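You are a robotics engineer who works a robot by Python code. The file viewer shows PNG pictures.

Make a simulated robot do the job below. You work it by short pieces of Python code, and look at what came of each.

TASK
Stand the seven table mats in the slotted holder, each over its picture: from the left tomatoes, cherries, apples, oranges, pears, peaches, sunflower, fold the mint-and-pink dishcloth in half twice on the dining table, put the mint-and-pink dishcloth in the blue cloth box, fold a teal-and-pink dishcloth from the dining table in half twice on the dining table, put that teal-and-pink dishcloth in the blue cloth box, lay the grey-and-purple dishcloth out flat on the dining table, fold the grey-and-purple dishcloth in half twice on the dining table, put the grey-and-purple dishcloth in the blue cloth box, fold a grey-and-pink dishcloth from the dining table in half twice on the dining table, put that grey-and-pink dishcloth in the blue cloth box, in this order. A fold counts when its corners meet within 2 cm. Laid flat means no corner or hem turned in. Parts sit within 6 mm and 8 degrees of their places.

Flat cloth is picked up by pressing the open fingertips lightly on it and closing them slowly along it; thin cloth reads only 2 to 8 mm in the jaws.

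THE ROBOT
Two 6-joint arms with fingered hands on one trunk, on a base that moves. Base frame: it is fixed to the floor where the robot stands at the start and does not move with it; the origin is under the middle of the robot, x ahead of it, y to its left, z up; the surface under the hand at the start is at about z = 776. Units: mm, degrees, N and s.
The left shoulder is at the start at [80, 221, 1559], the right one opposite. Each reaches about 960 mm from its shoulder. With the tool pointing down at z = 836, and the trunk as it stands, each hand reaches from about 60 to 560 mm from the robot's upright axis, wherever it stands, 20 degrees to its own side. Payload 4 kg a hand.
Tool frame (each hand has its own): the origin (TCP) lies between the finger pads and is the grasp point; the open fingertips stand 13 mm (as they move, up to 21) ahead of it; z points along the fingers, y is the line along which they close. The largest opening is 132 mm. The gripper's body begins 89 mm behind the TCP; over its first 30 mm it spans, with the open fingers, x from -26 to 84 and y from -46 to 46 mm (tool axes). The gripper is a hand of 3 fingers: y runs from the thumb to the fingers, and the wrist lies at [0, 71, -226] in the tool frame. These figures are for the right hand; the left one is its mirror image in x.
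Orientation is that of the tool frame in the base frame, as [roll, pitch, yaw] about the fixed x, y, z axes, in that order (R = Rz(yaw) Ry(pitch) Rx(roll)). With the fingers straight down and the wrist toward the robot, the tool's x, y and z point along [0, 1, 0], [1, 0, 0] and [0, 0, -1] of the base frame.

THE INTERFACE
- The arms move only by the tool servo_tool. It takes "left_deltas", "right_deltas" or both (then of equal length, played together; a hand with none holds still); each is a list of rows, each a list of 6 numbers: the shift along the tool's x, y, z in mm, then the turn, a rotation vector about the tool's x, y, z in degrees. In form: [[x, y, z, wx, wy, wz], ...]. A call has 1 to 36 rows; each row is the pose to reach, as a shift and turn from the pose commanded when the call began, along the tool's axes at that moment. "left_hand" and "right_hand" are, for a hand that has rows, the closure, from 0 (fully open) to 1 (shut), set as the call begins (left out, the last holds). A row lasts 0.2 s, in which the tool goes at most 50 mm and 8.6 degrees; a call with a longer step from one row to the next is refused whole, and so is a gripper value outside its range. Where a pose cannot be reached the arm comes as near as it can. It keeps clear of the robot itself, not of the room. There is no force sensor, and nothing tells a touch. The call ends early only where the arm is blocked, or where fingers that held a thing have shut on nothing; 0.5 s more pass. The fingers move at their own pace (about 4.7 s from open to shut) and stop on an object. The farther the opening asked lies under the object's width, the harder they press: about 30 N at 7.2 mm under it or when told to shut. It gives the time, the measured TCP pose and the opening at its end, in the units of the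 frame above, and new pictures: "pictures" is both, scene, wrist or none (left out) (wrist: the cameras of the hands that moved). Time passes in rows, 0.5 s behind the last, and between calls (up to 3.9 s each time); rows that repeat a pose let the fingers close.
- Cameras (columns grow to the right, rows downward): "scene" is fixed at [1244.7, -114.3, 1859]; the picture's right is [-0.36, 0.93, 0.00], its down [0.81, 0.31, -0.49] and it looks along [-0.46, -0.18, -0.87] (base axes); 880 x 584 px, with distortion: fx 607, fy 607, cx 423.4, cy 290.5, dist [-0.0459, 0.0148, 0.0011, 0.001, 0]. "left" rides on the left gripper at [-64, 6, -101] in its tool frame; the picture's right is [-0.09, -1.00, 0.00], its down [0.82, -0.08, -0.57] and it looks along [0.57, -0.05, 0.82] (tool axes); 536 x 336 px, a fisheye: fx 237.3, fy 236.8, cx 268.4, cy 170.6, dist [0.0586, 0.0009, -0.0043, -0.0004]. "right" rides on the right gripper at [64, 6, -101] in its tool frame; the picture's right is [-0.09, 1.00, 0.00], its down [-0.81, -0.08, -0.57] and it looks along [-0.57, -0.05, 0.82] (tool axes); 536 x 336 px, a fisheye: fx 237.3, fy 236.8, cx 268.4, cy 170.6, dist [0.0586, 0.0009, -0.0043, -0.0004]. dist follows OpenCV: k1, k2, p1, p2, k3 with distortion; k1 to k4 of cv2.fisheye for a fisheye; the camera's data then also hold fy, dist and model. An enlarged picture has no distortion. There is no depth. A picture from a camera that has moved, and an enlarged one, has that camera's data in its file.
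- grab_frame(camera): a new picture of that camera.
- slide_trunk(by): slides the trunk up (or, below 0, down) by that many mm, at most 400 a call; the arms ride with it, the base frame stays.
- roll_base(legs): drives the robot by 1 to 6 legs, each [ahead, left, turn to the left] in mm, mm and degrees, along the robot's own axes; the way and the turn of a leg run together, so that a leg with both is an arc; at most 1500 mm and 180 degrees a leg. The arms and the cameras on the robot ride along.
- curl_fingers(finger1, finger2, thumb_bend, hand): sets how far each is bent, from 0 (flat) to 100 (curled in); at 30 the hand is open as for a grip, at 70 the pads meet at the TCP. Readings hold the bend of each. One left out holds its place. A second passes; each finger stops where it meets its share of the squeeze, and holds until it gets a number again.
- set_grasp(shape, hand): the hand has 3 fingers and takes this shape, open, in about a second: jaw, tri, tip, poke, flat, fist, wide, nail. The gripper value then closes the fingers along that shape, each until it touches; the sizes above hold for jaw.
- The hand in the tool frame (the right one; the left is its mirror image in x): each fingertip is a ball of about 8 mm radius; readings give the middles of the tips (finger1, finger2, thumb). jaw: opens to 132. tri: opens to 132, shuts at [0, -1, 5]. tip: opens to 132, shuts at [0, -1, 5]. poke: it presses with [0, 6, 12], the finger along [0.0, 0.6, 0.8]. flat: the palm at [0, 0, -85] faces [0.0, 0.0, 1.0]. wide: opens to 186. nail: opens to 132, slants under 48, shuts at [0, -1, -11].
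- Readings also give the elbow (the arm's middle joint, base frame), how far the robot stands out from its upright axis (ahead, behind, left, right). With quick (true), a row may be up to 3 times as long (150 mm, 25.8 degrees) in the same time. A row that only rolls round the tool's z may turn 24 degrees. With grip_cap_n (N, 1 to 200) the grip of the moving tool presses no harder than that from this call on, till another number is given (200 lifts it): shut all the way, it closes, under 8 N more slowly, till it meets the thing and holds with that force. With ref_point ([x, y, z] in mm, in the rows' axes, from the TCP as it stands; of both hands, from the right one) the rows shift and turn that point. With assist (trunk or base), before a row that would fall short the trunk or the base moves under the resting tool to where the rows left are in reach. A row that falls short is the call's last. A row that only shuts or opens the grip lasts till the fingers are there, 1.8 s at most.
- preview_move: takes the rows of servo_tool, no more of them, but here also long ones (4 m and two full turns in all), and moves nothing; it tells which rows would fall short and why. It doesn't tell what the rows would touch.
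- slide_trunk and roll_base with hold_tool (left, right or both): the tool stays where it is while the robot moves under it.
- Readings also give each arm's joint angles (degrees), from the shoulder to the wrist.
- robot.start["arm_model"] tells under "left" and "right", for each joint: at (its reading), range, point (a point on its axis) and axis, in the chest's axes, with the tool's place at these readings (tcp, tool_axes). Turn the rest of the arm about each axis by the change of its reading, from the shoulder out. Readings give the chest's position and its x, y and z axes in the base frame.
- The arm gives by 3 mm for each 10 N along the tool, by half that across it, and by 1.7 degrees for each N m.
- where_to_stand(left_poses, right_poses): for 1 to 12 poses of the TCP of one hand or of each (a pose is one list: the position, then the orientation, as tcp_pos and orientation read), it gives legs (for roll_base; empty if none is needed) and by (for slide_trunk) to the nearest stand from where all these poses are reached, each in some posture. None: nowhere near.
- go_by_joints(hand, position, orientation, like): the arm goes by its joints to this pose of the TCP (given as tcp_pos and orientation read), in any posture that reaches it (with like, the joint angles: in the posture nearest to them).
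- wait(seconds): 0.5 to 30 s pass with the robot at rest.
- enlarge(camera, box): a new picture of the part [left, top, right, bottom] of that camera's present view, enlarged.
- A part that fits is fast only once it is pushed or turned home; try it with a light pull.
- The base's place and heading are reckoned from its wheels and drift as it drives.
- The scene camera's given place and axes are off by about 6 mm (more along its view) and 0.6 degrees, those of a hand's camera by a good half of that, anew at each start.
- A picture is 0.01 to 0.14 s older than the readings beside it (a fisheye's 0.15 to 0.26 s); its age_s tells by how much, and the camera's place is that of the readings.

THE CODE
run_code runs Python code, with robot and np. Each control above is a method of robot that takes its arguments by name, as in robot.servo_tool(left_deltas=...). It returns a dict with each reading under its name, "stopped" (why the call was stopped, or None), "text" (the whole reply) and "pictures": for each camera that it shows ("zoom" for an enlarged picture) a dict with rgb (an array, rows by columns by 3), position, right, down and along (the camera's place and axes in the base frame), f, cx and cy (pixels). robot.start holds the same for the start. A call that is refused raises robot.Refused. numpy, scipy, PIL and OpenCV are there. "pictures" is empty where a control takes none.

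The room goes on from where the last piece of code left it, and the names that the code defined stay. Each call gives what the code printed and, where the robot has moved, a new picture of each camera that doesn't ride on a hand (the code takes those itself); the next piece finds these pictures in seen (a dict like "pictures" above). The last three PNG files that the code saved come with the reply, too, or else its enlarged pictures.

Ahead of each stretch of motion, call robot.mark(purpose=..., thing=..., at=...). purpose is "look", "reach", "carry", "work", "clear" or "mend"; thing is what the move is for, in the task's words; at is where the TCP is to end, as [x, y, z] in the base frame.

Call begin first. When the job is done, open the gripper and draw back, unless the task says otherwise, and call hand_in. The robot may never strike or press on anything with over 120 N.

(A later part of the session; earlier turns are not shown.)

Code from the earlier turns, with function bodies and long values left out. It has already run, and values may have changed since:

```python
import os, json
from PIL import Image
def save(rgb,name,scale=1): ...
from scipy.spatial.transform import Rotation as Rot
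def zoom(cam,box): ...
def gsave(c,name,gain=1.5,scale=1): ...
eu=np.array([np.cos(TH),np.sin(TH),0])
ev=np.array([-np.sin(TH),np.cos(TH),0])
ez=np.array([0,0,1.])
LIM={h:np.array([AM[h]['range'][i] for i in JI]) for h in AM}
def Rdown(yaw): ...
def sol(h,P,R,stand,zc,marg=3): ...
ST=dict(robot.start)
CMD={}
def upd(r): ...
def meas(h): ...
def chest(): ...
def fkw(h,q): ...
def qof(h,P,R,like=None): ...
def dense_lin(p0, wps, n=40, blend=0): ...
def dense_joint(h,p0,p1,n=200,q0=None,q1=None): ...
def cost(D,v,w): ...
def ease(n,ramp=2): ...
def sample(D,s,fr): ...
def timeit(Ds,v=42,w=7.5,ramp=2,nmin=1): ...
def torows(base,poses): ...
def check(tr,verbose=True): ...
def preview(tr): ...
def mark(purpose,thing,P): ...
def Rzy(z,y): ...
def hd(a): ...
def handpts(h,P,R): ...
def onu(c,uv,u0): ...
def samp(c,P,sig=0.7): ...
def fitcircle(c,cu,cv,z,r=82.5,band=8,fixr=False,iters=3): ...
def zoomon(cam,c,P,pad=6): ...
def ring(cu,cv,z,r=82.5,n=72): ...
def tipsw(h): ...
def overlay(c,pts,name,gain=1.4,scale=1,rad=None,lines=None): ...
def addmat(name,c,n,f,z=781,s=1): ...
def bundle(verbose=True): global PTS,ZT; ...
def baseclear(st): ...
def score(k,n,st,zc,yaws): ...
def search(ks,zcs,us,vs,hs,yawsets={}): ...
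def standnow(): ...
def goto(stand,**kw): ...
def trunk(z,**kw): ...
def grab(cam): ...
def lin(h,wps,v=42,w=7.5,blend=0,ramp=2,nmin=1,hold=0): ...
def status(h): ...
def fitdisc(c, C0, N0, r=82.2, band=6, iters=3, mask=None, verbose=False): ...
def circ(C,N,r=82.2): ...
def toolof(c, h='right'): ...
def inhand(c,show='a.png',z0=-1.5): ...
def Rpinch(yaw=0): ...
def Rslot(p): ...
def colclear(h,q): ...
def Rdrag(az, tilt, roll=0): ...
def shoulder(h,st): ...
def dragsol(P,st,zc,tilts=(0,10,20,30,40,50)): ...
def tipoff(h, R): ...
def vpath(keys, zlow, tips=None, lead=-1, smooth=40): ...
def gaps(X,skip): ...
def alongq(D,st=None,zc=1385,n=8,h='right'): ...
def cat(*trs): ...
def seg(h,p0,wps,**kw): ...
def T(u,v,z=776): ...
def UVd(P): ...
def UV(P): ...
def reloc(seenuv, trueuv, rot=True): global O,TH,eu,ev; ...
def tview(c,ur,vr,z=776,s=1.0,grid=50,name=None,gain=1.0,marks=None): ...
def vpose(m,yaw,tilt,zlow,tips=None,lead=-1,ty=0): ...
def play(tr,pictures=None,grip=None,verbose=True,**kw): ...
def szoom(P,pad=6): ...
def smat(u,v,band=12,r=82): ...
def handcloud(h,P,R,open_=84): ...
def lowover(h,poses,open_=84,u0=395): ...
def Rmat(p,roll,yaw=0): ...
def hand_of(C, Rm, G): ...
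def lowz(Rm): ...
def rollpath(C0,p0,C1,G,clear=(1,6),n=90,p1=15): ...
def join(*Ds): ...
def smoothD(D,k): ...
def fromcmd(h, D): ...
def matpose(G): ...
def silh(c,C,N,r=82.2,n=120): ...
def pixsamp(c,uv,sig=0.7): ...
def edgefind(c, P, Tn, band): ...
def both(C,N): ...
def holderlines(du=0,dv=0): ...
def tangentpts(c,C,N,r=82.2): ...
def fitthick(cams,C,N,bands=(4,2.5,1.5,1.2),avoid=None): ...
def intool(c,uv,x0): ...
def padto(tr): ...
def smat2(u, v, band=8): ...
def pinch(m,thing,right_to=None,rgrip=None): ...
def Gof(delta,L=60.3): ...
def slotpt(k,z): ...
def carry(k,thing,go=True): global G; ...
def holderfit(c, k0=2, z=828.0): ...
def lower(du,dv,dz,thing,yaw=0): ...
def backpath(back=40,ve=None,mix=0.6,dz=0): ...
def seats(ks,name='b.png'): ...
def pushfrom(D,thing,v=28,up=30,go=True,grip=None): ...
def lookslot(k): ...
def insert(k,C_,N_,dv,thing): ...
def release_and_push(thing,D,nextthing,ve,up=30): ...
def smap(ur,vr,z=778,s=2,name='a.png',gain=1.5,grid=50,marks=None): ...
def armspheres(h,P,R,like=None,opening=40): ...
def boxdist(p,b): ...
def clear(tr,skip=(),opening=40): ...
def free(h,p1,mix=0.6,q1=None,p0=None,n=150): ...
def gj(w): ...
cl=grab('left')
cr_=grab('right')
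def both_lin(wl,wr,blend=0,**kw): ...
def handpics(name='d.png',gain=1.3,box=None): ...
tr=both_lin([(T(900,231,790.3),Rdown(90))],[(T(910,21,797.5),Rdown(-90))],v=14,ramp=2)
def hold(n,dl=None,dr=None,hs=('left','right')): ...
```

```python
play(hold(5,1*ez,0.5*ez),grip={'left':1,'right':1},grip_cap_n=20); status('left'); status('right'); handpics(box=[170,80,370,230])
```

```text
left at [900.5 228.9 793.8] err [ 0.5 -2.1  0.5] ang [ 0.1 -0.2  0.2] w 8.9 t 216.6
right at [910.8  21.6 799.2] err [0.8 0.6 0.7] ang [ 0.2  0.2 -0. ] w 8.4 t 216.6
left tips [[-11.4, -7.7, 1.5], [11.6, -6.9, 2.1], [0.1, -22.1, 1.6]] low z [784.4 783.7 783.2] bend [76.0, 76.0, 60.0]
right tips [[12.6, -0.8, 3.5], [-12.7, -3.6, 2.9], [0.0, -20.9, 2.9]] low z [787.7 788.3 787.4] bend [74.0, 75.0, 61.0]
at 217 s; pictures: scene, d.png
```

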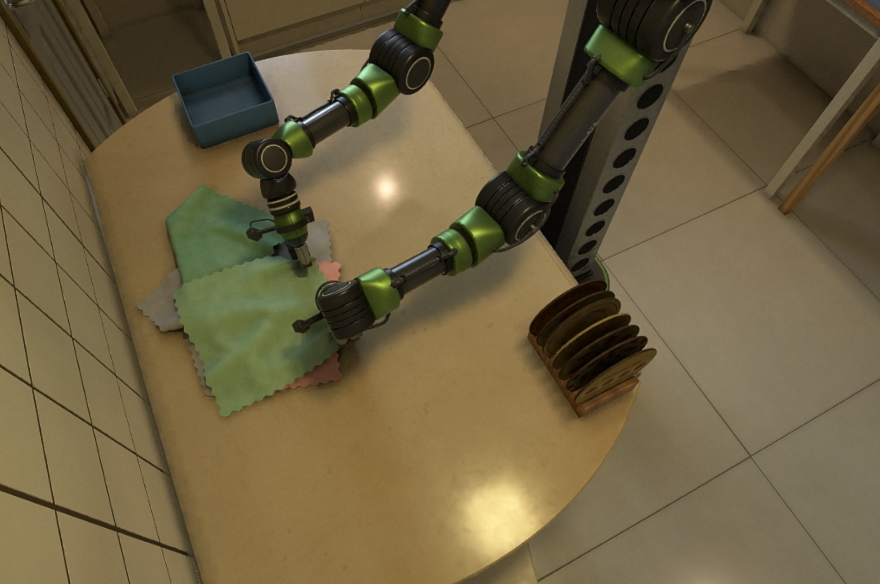

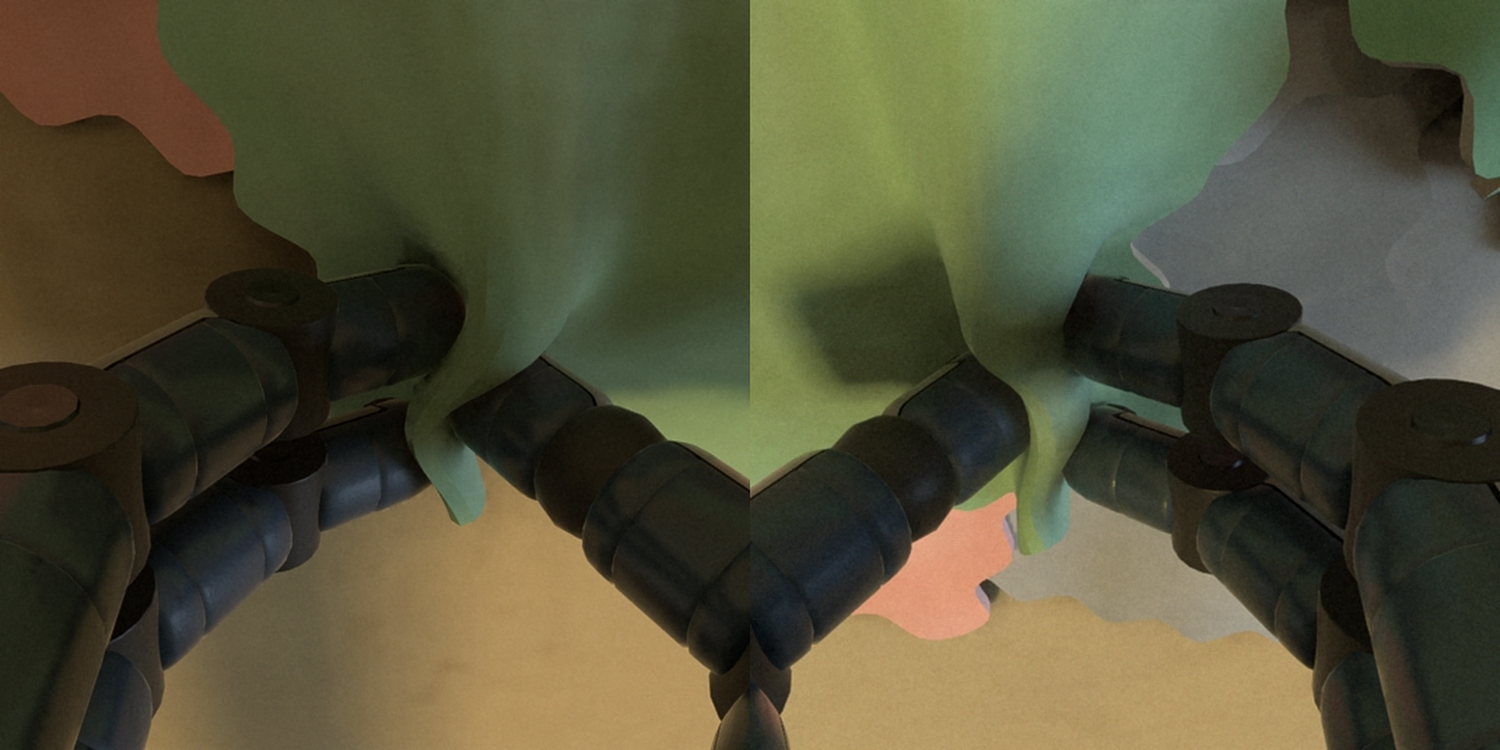

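```python
def shift(h,du=0,dv=0,dz=0): return (CMD[h][0]+du*eu+dv*ev+dz*ez,CMD[h][1])
mark('carry','mint-and-pink dishcloth',T(480,-60,795))
tr=both_lin([shift('left',-5,0,50)],[shift('right',-5,0,50)],v=14); play(tr); status('left'); status('right')
handpics()
z=szoom(np.array([T(800,-150),T(800,350),T(1260,-150),T(1260,350)]),2); gsave(z,'b.png',1.5)
```

```text
left at [895.1 229.7 842.9] err [ 0.1 -1.3 -0.4] ang [ 0.  -0.1  0.2] w 8.6 t 218.5
right at [906.1  21.8 848.1] err [ 1.1  0.8 -0.4] ang [ 0.1  0.2 -0. ] w 8.4 t 218.5
left tips [[-11.4, -7.7, 1.5], [11.6, -6.9, 2.1], [0.1, -22.1, 1.6]] low z [833.4 832.8 832.3] bend [76.0, 76.0, 60.0]
right tips [[12.6, -0.8, 3.5], [-12.7, -3.6, 2.9], [0.0, -20.9, 2.9]] low z [836.6 837.2 836.2] bend [74.0, 74.0, 61.0]
at 219 s; pictures: scene, d.png, b.png
```

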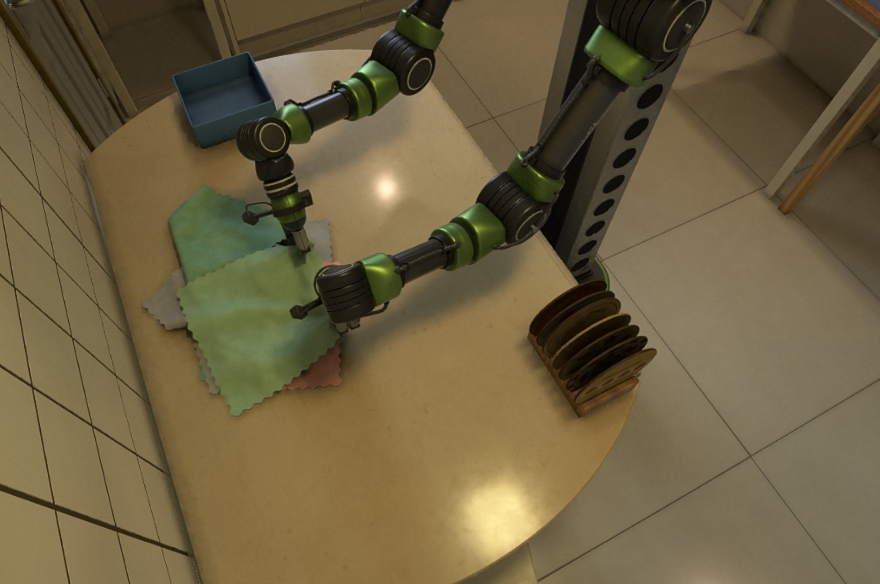

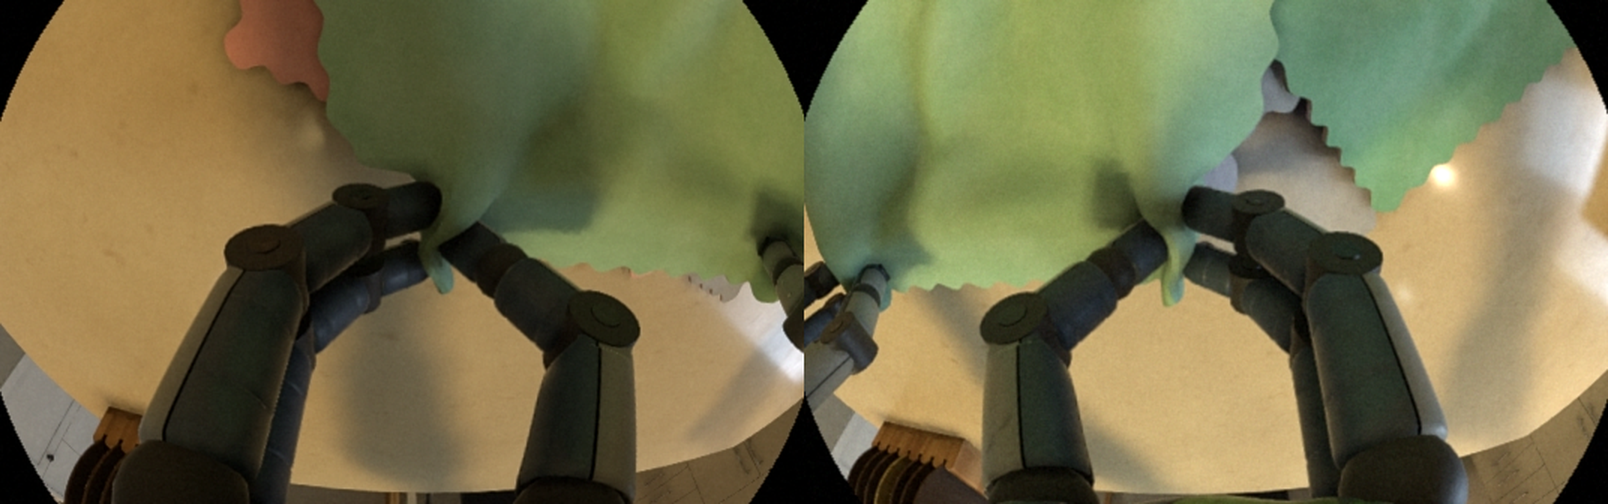

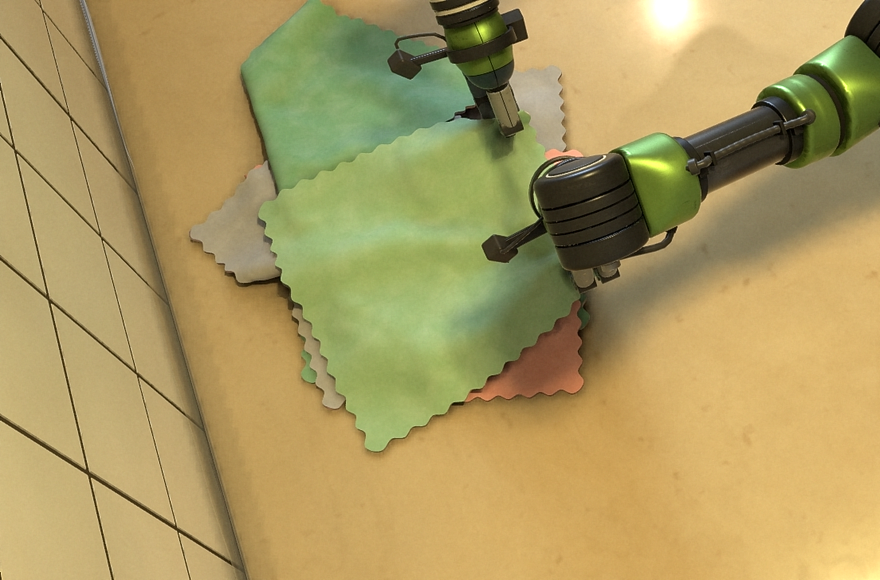

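```python
z=zoom('right',[250,10,400,170]); gsave(z,'a.png',1.4,1.8)
z=szoom(np.array([T(860,-90,800),T(860,60,850),T(1000,-90,800),T(1000,60,850)]),2); gsave(z,'b.png',1.7)
z=zoom('left',[430,110,536,230]); gsave(z,'c.png',1.6,1.6)
```

```text
at 220 s; pictures: a.png, b.png, c.png
```

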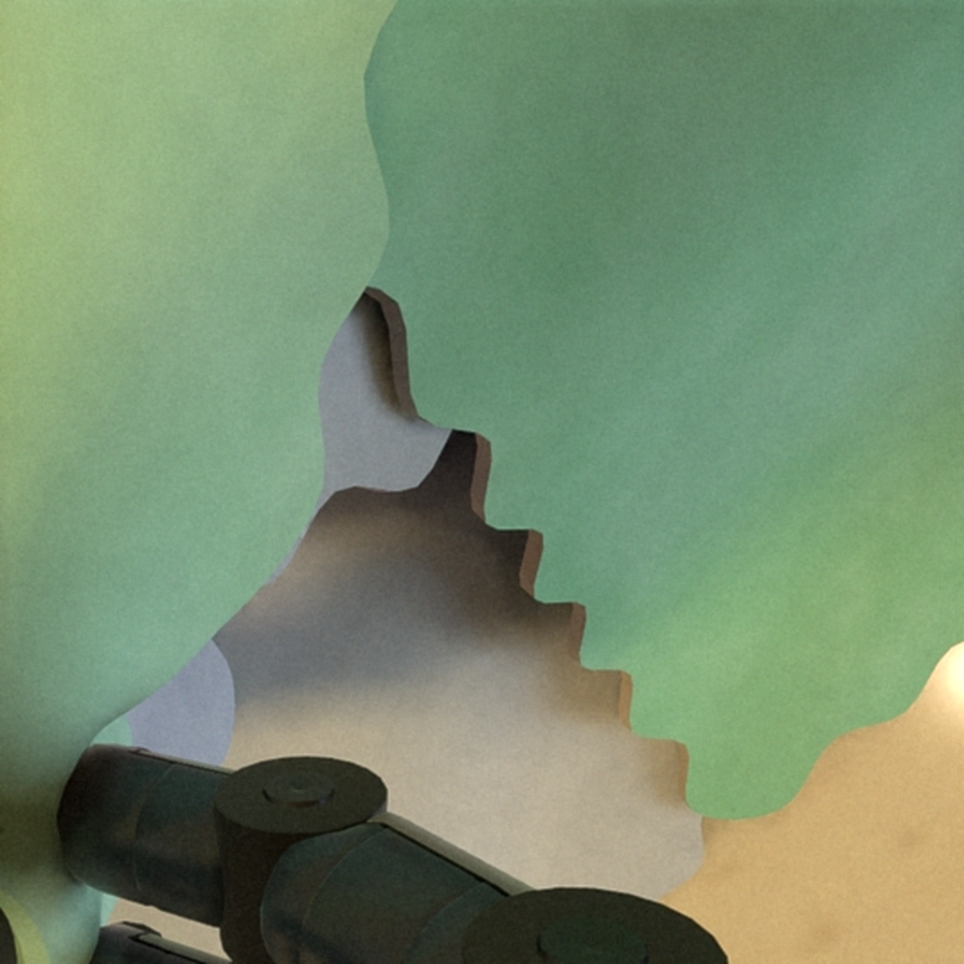

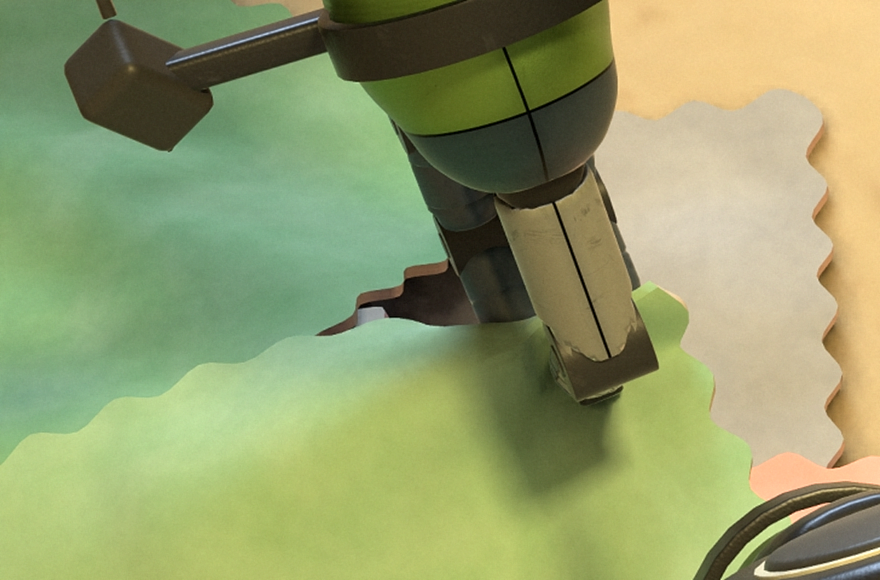

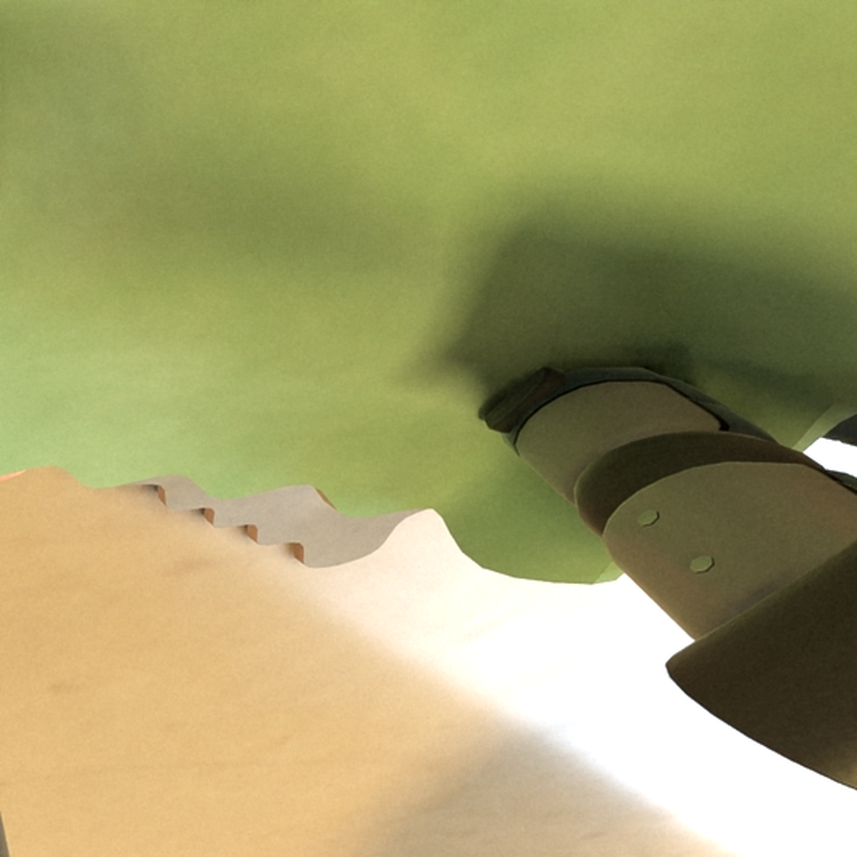

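```python
mark('mend','mint-and-pink dishcloth',CMD['right'][0])
r=upd(robot.curl_fingers(finger1=62,hand='right')); status('right'); print(ST['right_gripper_width'],r['stopped'])
z=zoom('right',[220,10,400,200]); gsave(z,'a.png',1.4,1.8)
```

```text
right tips [[12.2, 20.7, 5.0], [-12.7, -3.6, 2.9], [-0.2, -18.4, 3.4]] low z [835.4 837.5 836. ] bend [62.0, 74.0, 63.0]
26.2 None
at 222 s; pictures: scene, a.png
```

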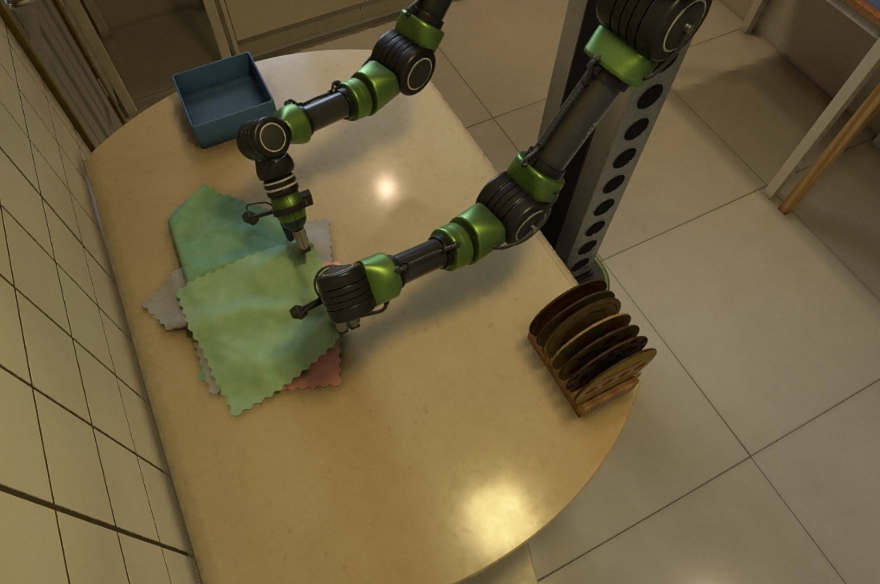

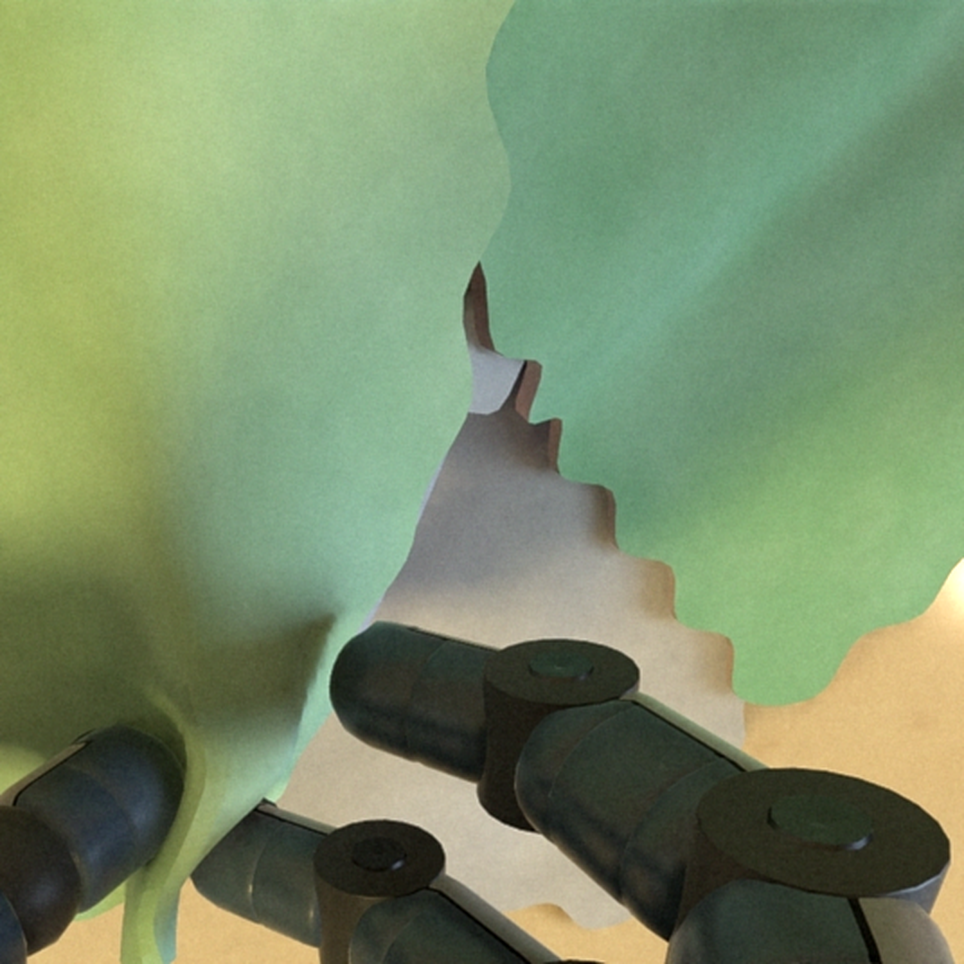

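```python
import inspect
print(status('left')); print(status('right'))
c=grab('scene'); gsave(c,'s.png',1.0,1.5)
cr=grab('right'); gsave(cr,'r.png',1.0,2)
cl=grab('left'); gsave(cl,'l.png',1.0,2)
```

```text
left tips [[-11.4, -7.7, 1.5], [11.6, -6.9, 2.1], [0.1, -22.1, 1.6]] low z [833.7 833.1 832.6] bend [76.0, 76.0, 60.0]
None
right tips [[12.2, 20.7, 5.0], [-12.7, -3.6, 2.9], [-0.2, -18.4, 3.4]] low z [835.4 837.5 836. ] bend [62.0, 74.0, 63.0]
None
at 227 s; pictures: s.png, r.png, l.png
```

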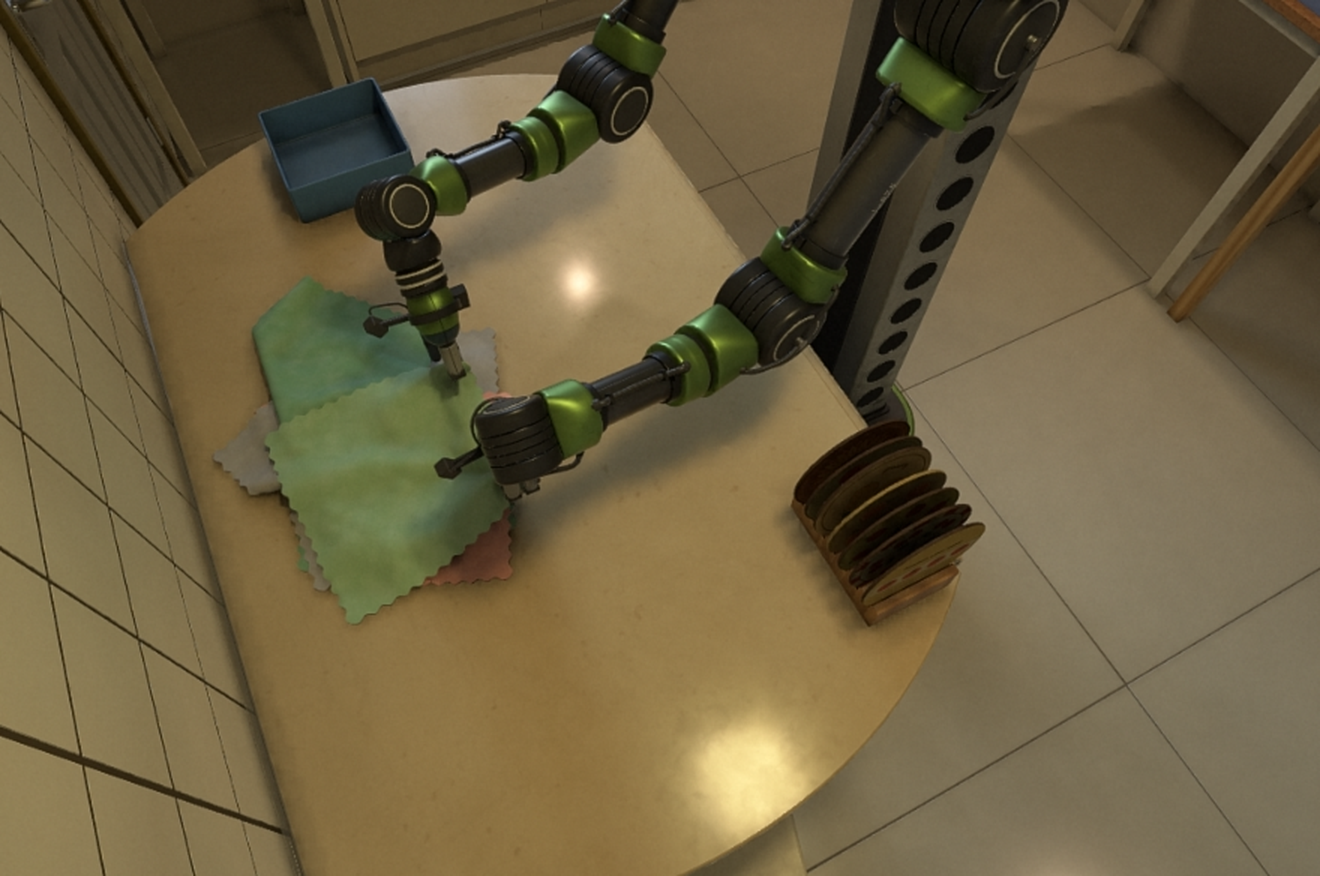

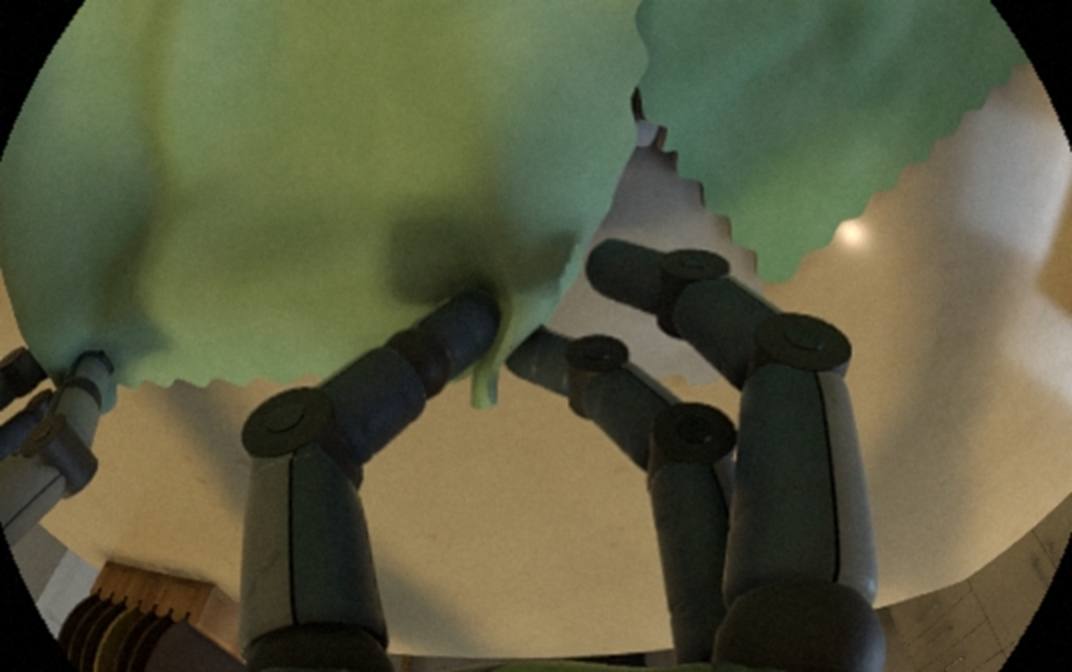

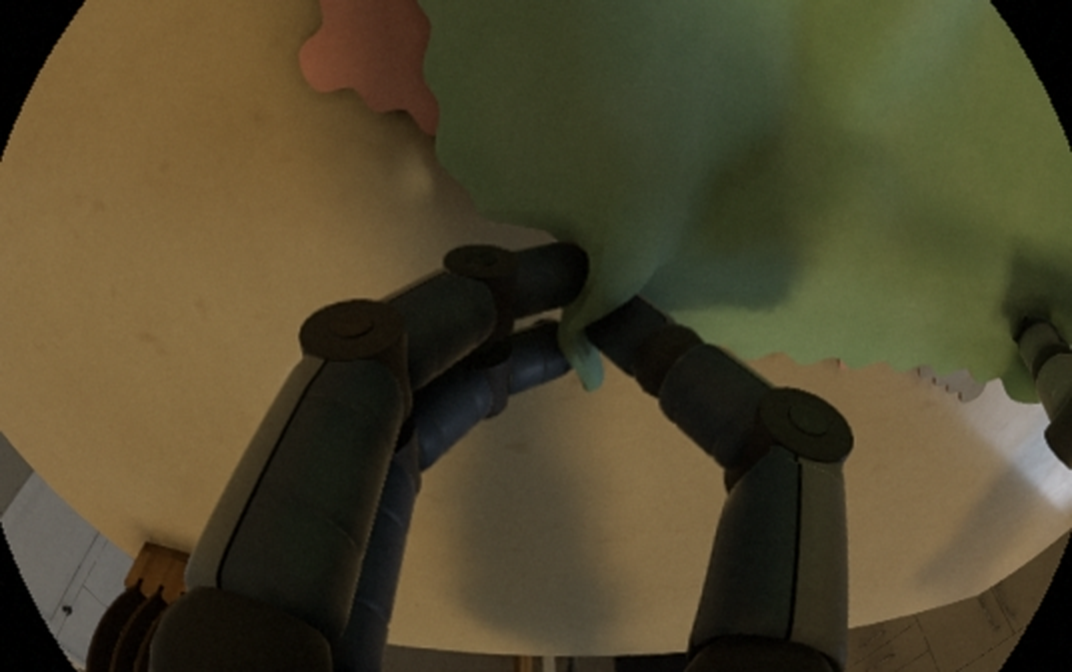

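```python
z=zoom('right',[270,10,420,200]); 
from PIL import Image
Image.fromarray(np.clip(z['rgb']*1.5,0,255).astype(np.uint8)).save('z.png')
```

```text
at 231 s; pictures: z.png
```

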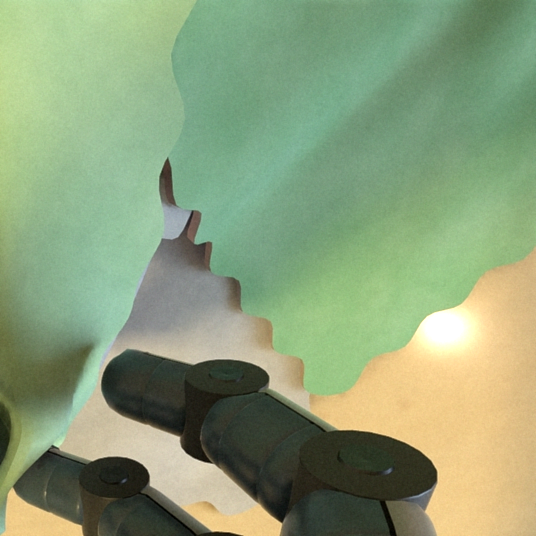

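```python
print(standnow(), ST.get('chest_pos', None), [k for k in ST.keys()])
st=standnow()
for zc in [1325,1385,1450,1500]:
    print('chest',zc)
    for (u,z) in [(950,900),(1000,960),(1030,1000),(1000,1050),(950,1100),(800,1110),(650,1110),(580,1090),(600,1060),(750,920),(620,800),(560,800)]:
        ql=sol('left',T(u,200,z),Rdown(90),st,zc); qr=sol('right',T(u,-10,z),Rdown(-90),st,zc)
        print((u,z),None if ql is None else np.round(ql).astype(int),None if qr is None else np.round(qr).astype(int))
print(LIM)
```

```text
[266.8 -19.5   0.1] None ['stopped', 'text', 't', 'left_tcp_pos', 'left_orientation', 'left_gripper_width', 'left_shape', 'left_bend', 'left_fingertips', 'left_joint angles', 'left_elbow', 'right_tcp_pos', 'right_orientation', 'right_gripper_width', 'right_shape', 'right_bend', 'right_fingertips', 'right_joint angles', 'right_elbow', 'trunk travel left (down, up)', 'robot x, y, heading', 'stands out', 'chest position', 'chest axes', 'pictures', 'arm_model', "left joints allow a turn about the tool's z of", "right joints allow a turn about the tool's z of", 'stopped in row 6 (right hand)']
chest 1325
(950, 900) [   6   41   65   42 -106   96] [-14  44  60  39 -91 110]
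(1000, 960) [   6   53   52   42 -105   96] [-13  57  45  39 -90 108]
(1030, 1000) [   6   63   40   41 -103   94] [-13  68  29  39 -87 104]
(1000, 1050) None [-13  61  51  39 -99 115]
(950, 1100) None [ -14   56   71   41 -109  125]
(800, 1110) None None
(650, 1110) None None
(580, 1090) None None
(600, 1060) None None
(750, 920) None [ -21   16  110   39 -105  128]
(620, 800) None [-30  -8 117  34 -87 125]
(560, 800) None [-36 -16 124  32 -83 129]
chest 1385
(950, 900) [  6  40  57  41 -99  90] [-14  43  51  39 -84 104]
(1000, 960) [  6  52  45  41 -99  90] [-13  56  35  39 -83 102]
(1030, 1000) [  6  62  31  40 -96  88] None
(1000, 1050) [   6   54   55   43 -108   98] [-13  58  48  39 -93 110]
(950, 1100) None [ -14   51   70   40 -105  121]
(800, 1110) None None
(650, 1110) None None
(580, 1090) None None
(600, 1060) None None
(750, 920) None [-21  12 105  37 -97 123]
(620, 800) [  14  -15  113   41 -105   85] [-30 -10 108  35 -79 119]
(560, 800) [  17  -24  120   40 -106   81] [-36 -17 115  33 -74 124]
chest 1450
(950, 900) [  6  41  44  40 -90  82] [-14  46  34  41 -73  95]
(1000, 960) [  6  54  29  40 -88  81] None
(1030, 1000) None None
(1000, 1050) [   6   52   48   41 -102   92] [-13  56  40  39 -86 104]
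(950, 1100) None [-14  47  67  39 -99 116]
(800, 1110) None [ -19   27  105   41 -111  131]
(650, 1110) None None
(580, 1090) None [ -33    0  140   35 -111  145]
(600, 1060) None [ -31   -1  135   35 -107  140]
(750, 920) [   9    6  101   42 -109   94] [-21   9  97  37 -89 116]
(620, 800) [ 14 -14 102  39 -97  78] [-30  -9  97  37 -70 112]
(560, 800) [ 17 -23 108  38 -98  74] [-36 -17 104  35 -65 117]
chest 1500
(950, 900) [  6  48  22  41 -79  72] None
(1000, 960) None None
(1030, 1000) None None
(1000, 1050) [  6  52  40  40 -95  87] [-13  58  29  40 -78  98]
(950, 1100) [   6   42   68   43 -109   98] [-14  45  62  39 -94 112]
(800, 1110) None [ -19   23  102   39 -105  126]
(650, 1110) None [ -27    5  128   37 -108  137]
(580, 1090) None [ -33   -6  136   33 -103  139]
(600, 1060) None [-31  -6 130  34 -99 134]
(750, 920) [   9    5   94   41 -103   88] [-21   8  89  37 -83 111]
(620, 800) [ 14 -12  92  39 -90  73] [-30  -7  87  39 -63 107]
(560, 800) [ 17 -21  98  38 -91  69] [-36 -15  94  38 -59 112]
{'left': array([[-107.,  107.],
       [ -66.,  124.],
       [   2.,  147.],
       [-164.,  164.],
       [-115.,  115.],
       [-172.,  172.]]), 'right': array([[-107.,  107.],
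       [ -66.,  124.],
       [   2.,  147.],
       [-164.,  164.],
       [-115.,  115.],
       [-172.,  172.]])}
at 231 s; pictures: none, as the robot has not moved
```

```python
print(ST['trunk travel left (down, up)'],ST['chest position'])
print([ (h,UV(CMD[h][0]),UV(meas(h)[0])) for h in CMD])
PL=T(960,228,915); PR=T(968,24,915)
tr=both_lin([(PL,Rdown(90))],[(PR,Rdown(-90))],v=25)
check(tr); clear(tr)
mark('carry','mint-and-pink dishcloth',PR)
play(tr)
```

```text
[-578.0, 262.0] [182.7, -196.8, 1325.3]
[('left', array([895. , 231. , 843.3]), array([895.2, 229.5, 843.2])), ('right', array([905. ,  21. , 848.5]), array([905.7,  21.7, 848.4]))]
left 6 rows; q end [   8.7   43.    64.    42.2 -108.3   94.6] min [   8.7   30.6   64.    41.9 -108.4   92.5] max [   9.8   43.    74.7   42.2 -107.8   94.6] maxstep 3.4 elbow/wrist end [ 625.7  247.6 1076.8  960.   298.5 1140.4] low z [1021.5 1074.7]
right 6 rows; q end [-17.   49.1  52.4  38.1 -88.  110.2] min [-18.3  36.3  52.4  37.8 -88.2 110.2] max [-17.   49.1  65.6  38.1 -87.5 111.5] maxstep 3.7 elbow/wrist end [ 640.2 -146.8 1109.1  968.   -47.  1140.3] low z [1046.1 1079.4]
clear: {}
left at [960.5 227.1 915.3] err [ 0.5 -0.9  0.3] ang [-0.1 -0.1  0.2] w 8.4 t 232.4
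right at [969.1  23.5 914.8] err [ 1.1 -0.5 -0.2] ang [-0.1  0.1  0. ] w 25.2 t 232.4
at 232 s; pictures: scene
```

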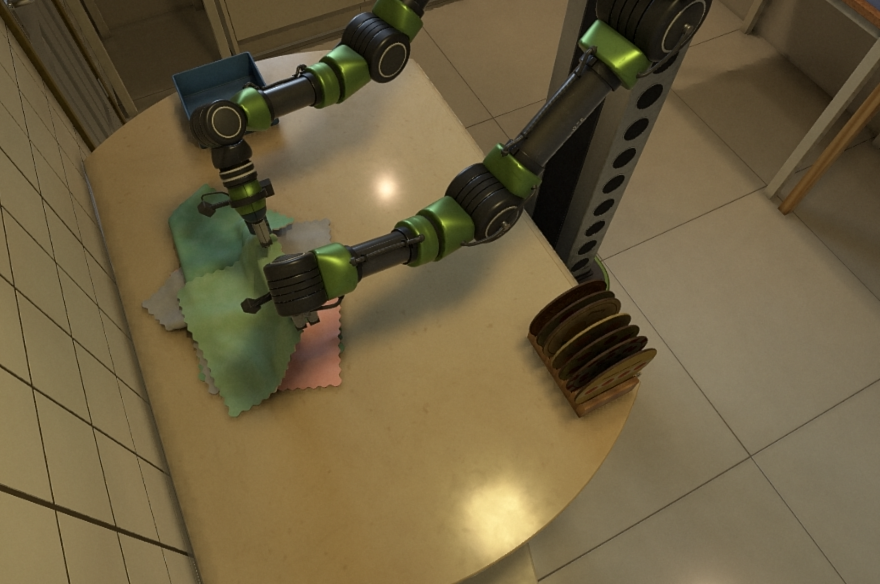

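```python
def hp(name='d.png',gain=1.4,scale=1.5):
    global CL,CR
    CL=grab('left'); CR=grab('right')
    im=np.concatenate([CL['rgb'],CR['rgb']],1)
    im=np.clip(im*gain,0,255).astype(np.uint8)
    Image.fromarray(im).resize((int(im.shape[1]*scale),int(im.shape[0]*scale)),Image.LANCZOS).save(name)
def sz(ur,vr,zr=(776,776),name='s.png',gain=1.3):
    c=szoom(np.array([T(a,b,z) for a in ur for b in vr for z in zr]),2); gsave(c,name,gain,1); return c
hp()
c=sz((780,1280),(-320,340),(776,950))
```

```text
at 235 s; pictures: d.png, s.png
```

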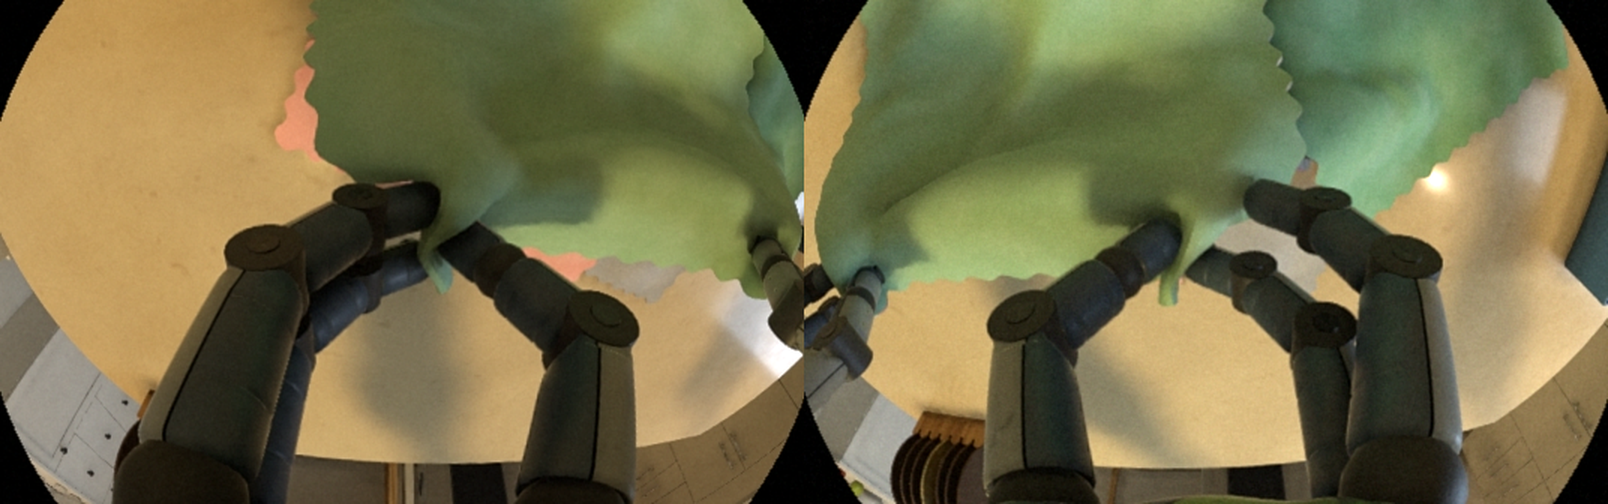

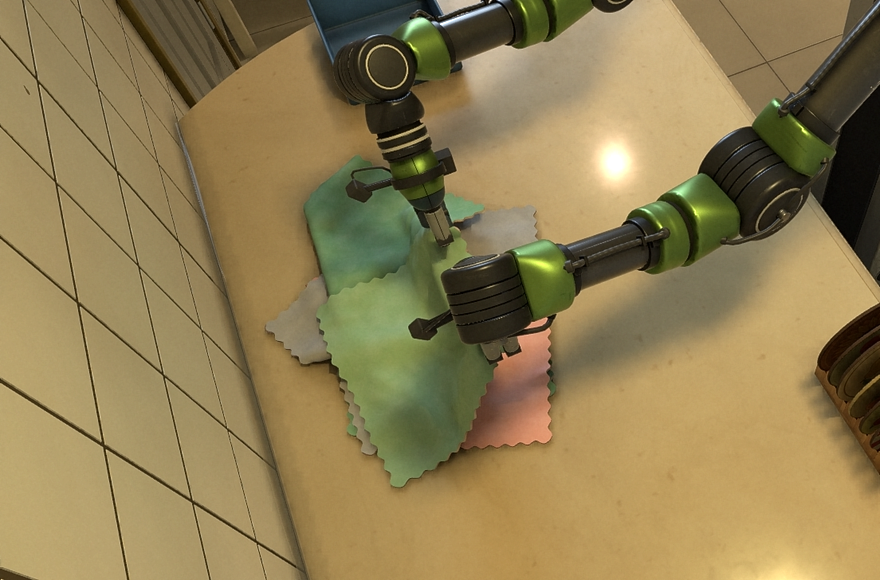

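```python
def Rt(yaw,tilt=0,side=0):
    # tilt>0: fingers point forward (+u); side>0: fingers point to +v
    return Rot.from_rotvec(-np.radians(tilt)*ev).as_matrix()@Rot.from_rotvec(np.radians(side)*eu).as_matrix()@Rdown(yaw)
print(UVd(Rt(90,10,0)[:,2]),UVd(Rt(90,0,10)[:,2]))
st=standnow()
for zc in [1480,1520,1560]:
    print('chest',zc)
    for (u,z,t) in [(800,1090,0),(800,1090,10),(650,1070,0),(650,1070,10),(580,1060,0),(580,1060,10),(760,920,0),(620,800,0)]:
        ql=sol('left',T(u,82,z),Rt(90,t),st,zc); qr=sol('right',T(u,-122,z),Rt(-90,t),st,zc)
        print((u,z,t),None if ql is None else np.round(ql).astype(int),None if qr is None else np.round(qr).astype(int))
```

```text
[ 0.2  0.  -1. ] [ 0.   0.2 -1. ]
chest 1480
(800, 1090, 0) None None
(800, 1090, 10) [  -7   15  114   41 -108  114] [  -6   14  114   41 -108  113]
(650, 1070, 0) None None
(650, 1070, 10) [ -11   -8  137   40 -107  116] [ -10   -8  138   40 -107  116]
(580, 1060, 0) [ -12  -14  141   43 -111  124] [ -11  -14  141   43 -111  123]
(580, 1060, 10) None None
(760, 920, 0) [ -7   6  96  40 -95 103] [ -6   6  96  40 -95 102]
(620, 800, 0) [-10 -14  96  41 -78  93] [ -9 -14  96  41 -78  92]
chest 1520
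(800, 1090, 0) [  -6   17  103   43 -109  115] [  -6   17  103   43 -109  115]
(800, 1090, 10) [  -7   12  111   40 -103  109] [  -6   11  111   40 -103  109]
(650, 1070, 0) [  -9   -5  128   42 -109  118] [  -8   -5  128   42 -109  118]
(650, 1070, 10) [ -11  -12  133   38 -100  111] [ -10  -12  133   39 -101  111]
(580, 1060, 0) [ -12  -17  136   41 -105  118] [ -11  -17  136   41 -105  117]
(580, 1060, 10) [-14 -24 141  37 -95 111] [-13 -24 141  37 -95 110]
(760, 920, 0) [ -7   6  89  40 -90  99] [ -6   6  89  40 -90  98]
(620, 800, 0) [-10 -12  88  42 -73  88] [ -9 -12  88  42 -73  88]
chest 1560
(800, 1090, 0) [  -6   15   99   42 -105  111] [  -6   15   99   42 -105  110]
(800, 1090, 10) [ -7   9 107  39 -98 105] [ -6   9 107  39 -98 105]
(650, 1070, 0) [  -9   -8  123   41 -103  113] [  -8   -8  123   41 -104  113]
(650, 1070, 10) [-11 -14 128  38 -95 107] [-10 -14 128  38 -95 106]
(580, 1060, 0) [-12 -19 131  40 -99 113] [-11 -20 131  40 -99 112]
(580, 1060, 10) [-14 -26 135  36 -89 106] [-13 -26 135  37 -89 105]
(760, 920, 0) [ -7   6  82  40 -84  94] [ -6   6  82  40 -85  94]
(620, 800, 0) [-10  -9  78  43 -68  83] [ -9  -9  78  43 -68  83]
at 235 s; pictures: none, as the robot has not moved
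```

```python
mark('carry','mint-and-pink dishcloth',T(968,24,1110))
trunk(1520)
print([ (h,UV(CMD[h][0]),UV(meas(h)[0])) for h in CMD], ST['chest position'])
c=sz((780,1280),(-320,340),(776,1100))
hp()
```

```text
chest [183.3, -197.2, 1521.1] None t 237.7
[('left', array([ 960.5,  227.3, 1109. ]), array([ 960.5,  227.3, 1109. ])), ('right', array([ 968.1,   23.5, 1108.7]), array([ 968.1,   23.5, 1108.7]))] [183.3, -197.2, 1521.1]
at 238 s; pictures: scene, s.png, d.png
```

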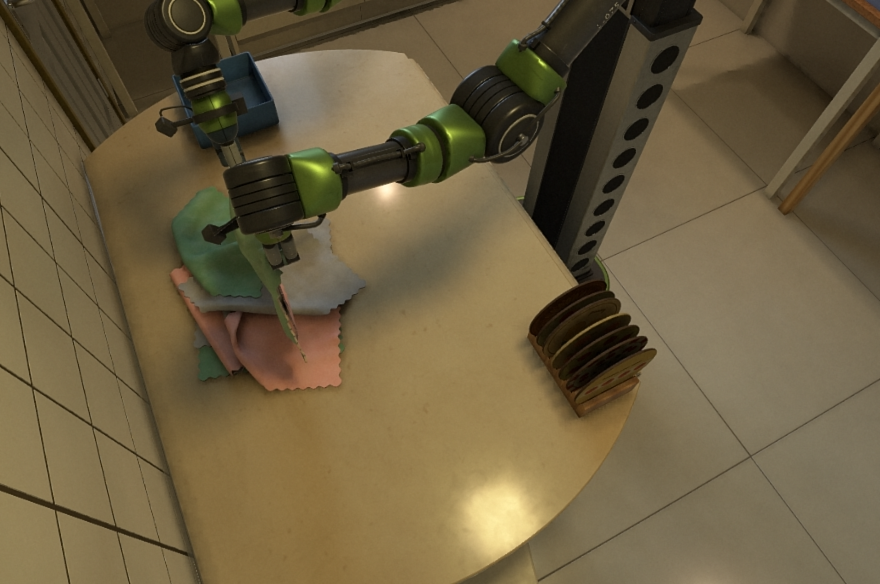

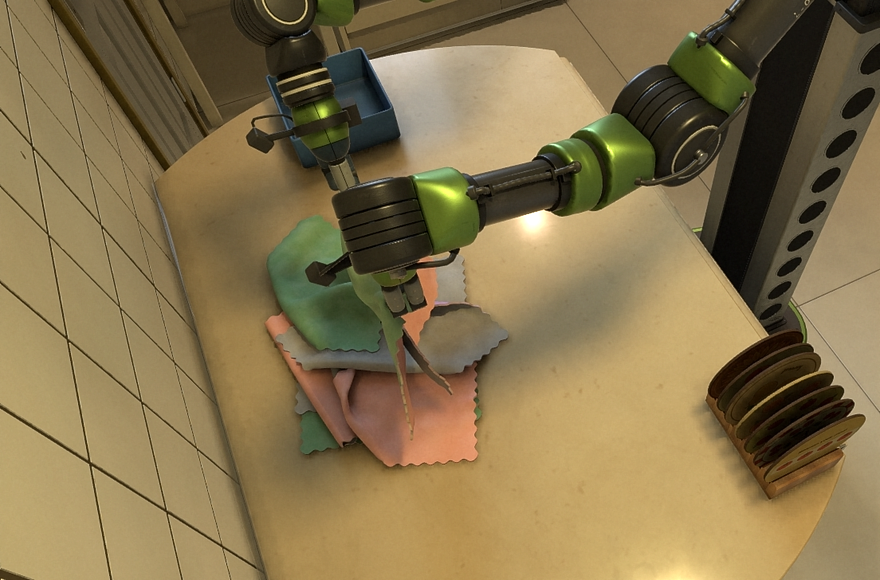

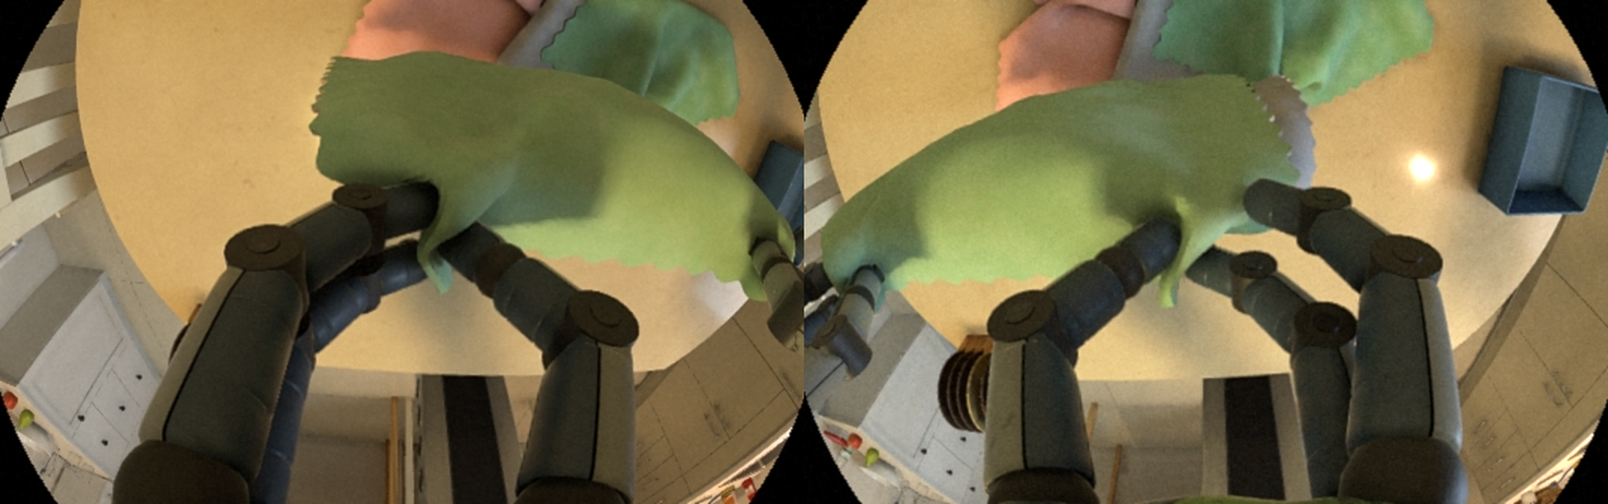

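```python
c=grab('scene'); 
z=zoom('scene',[160,130,400,410]); gsave(z,'z.png',1.4,1)
z=zoom('right',[200,0,400,220]); gsave(z,'z2.png',1.5,1.5)
hp()
print(status('left'),status('right'))
```

```text
left tips [[-11.4, -7.7, 1.5], [11.4, -6.5, 2.9], [0.3, -21.0, 1.7]] low z [1099.5 1098.1 1098.3] bend [76.0, 76.0, 61.0]
right tips [[12.2, 20.7, 5.0], [-12.1, -3.7, 3.9], [1.0, -18.3, 3.0]] low z [1095.8 1096.8 1096.7] bend [62.0, 74.0, 63.0]
None None
at 241 s; pictures: z.png, z2.png, d.png
```

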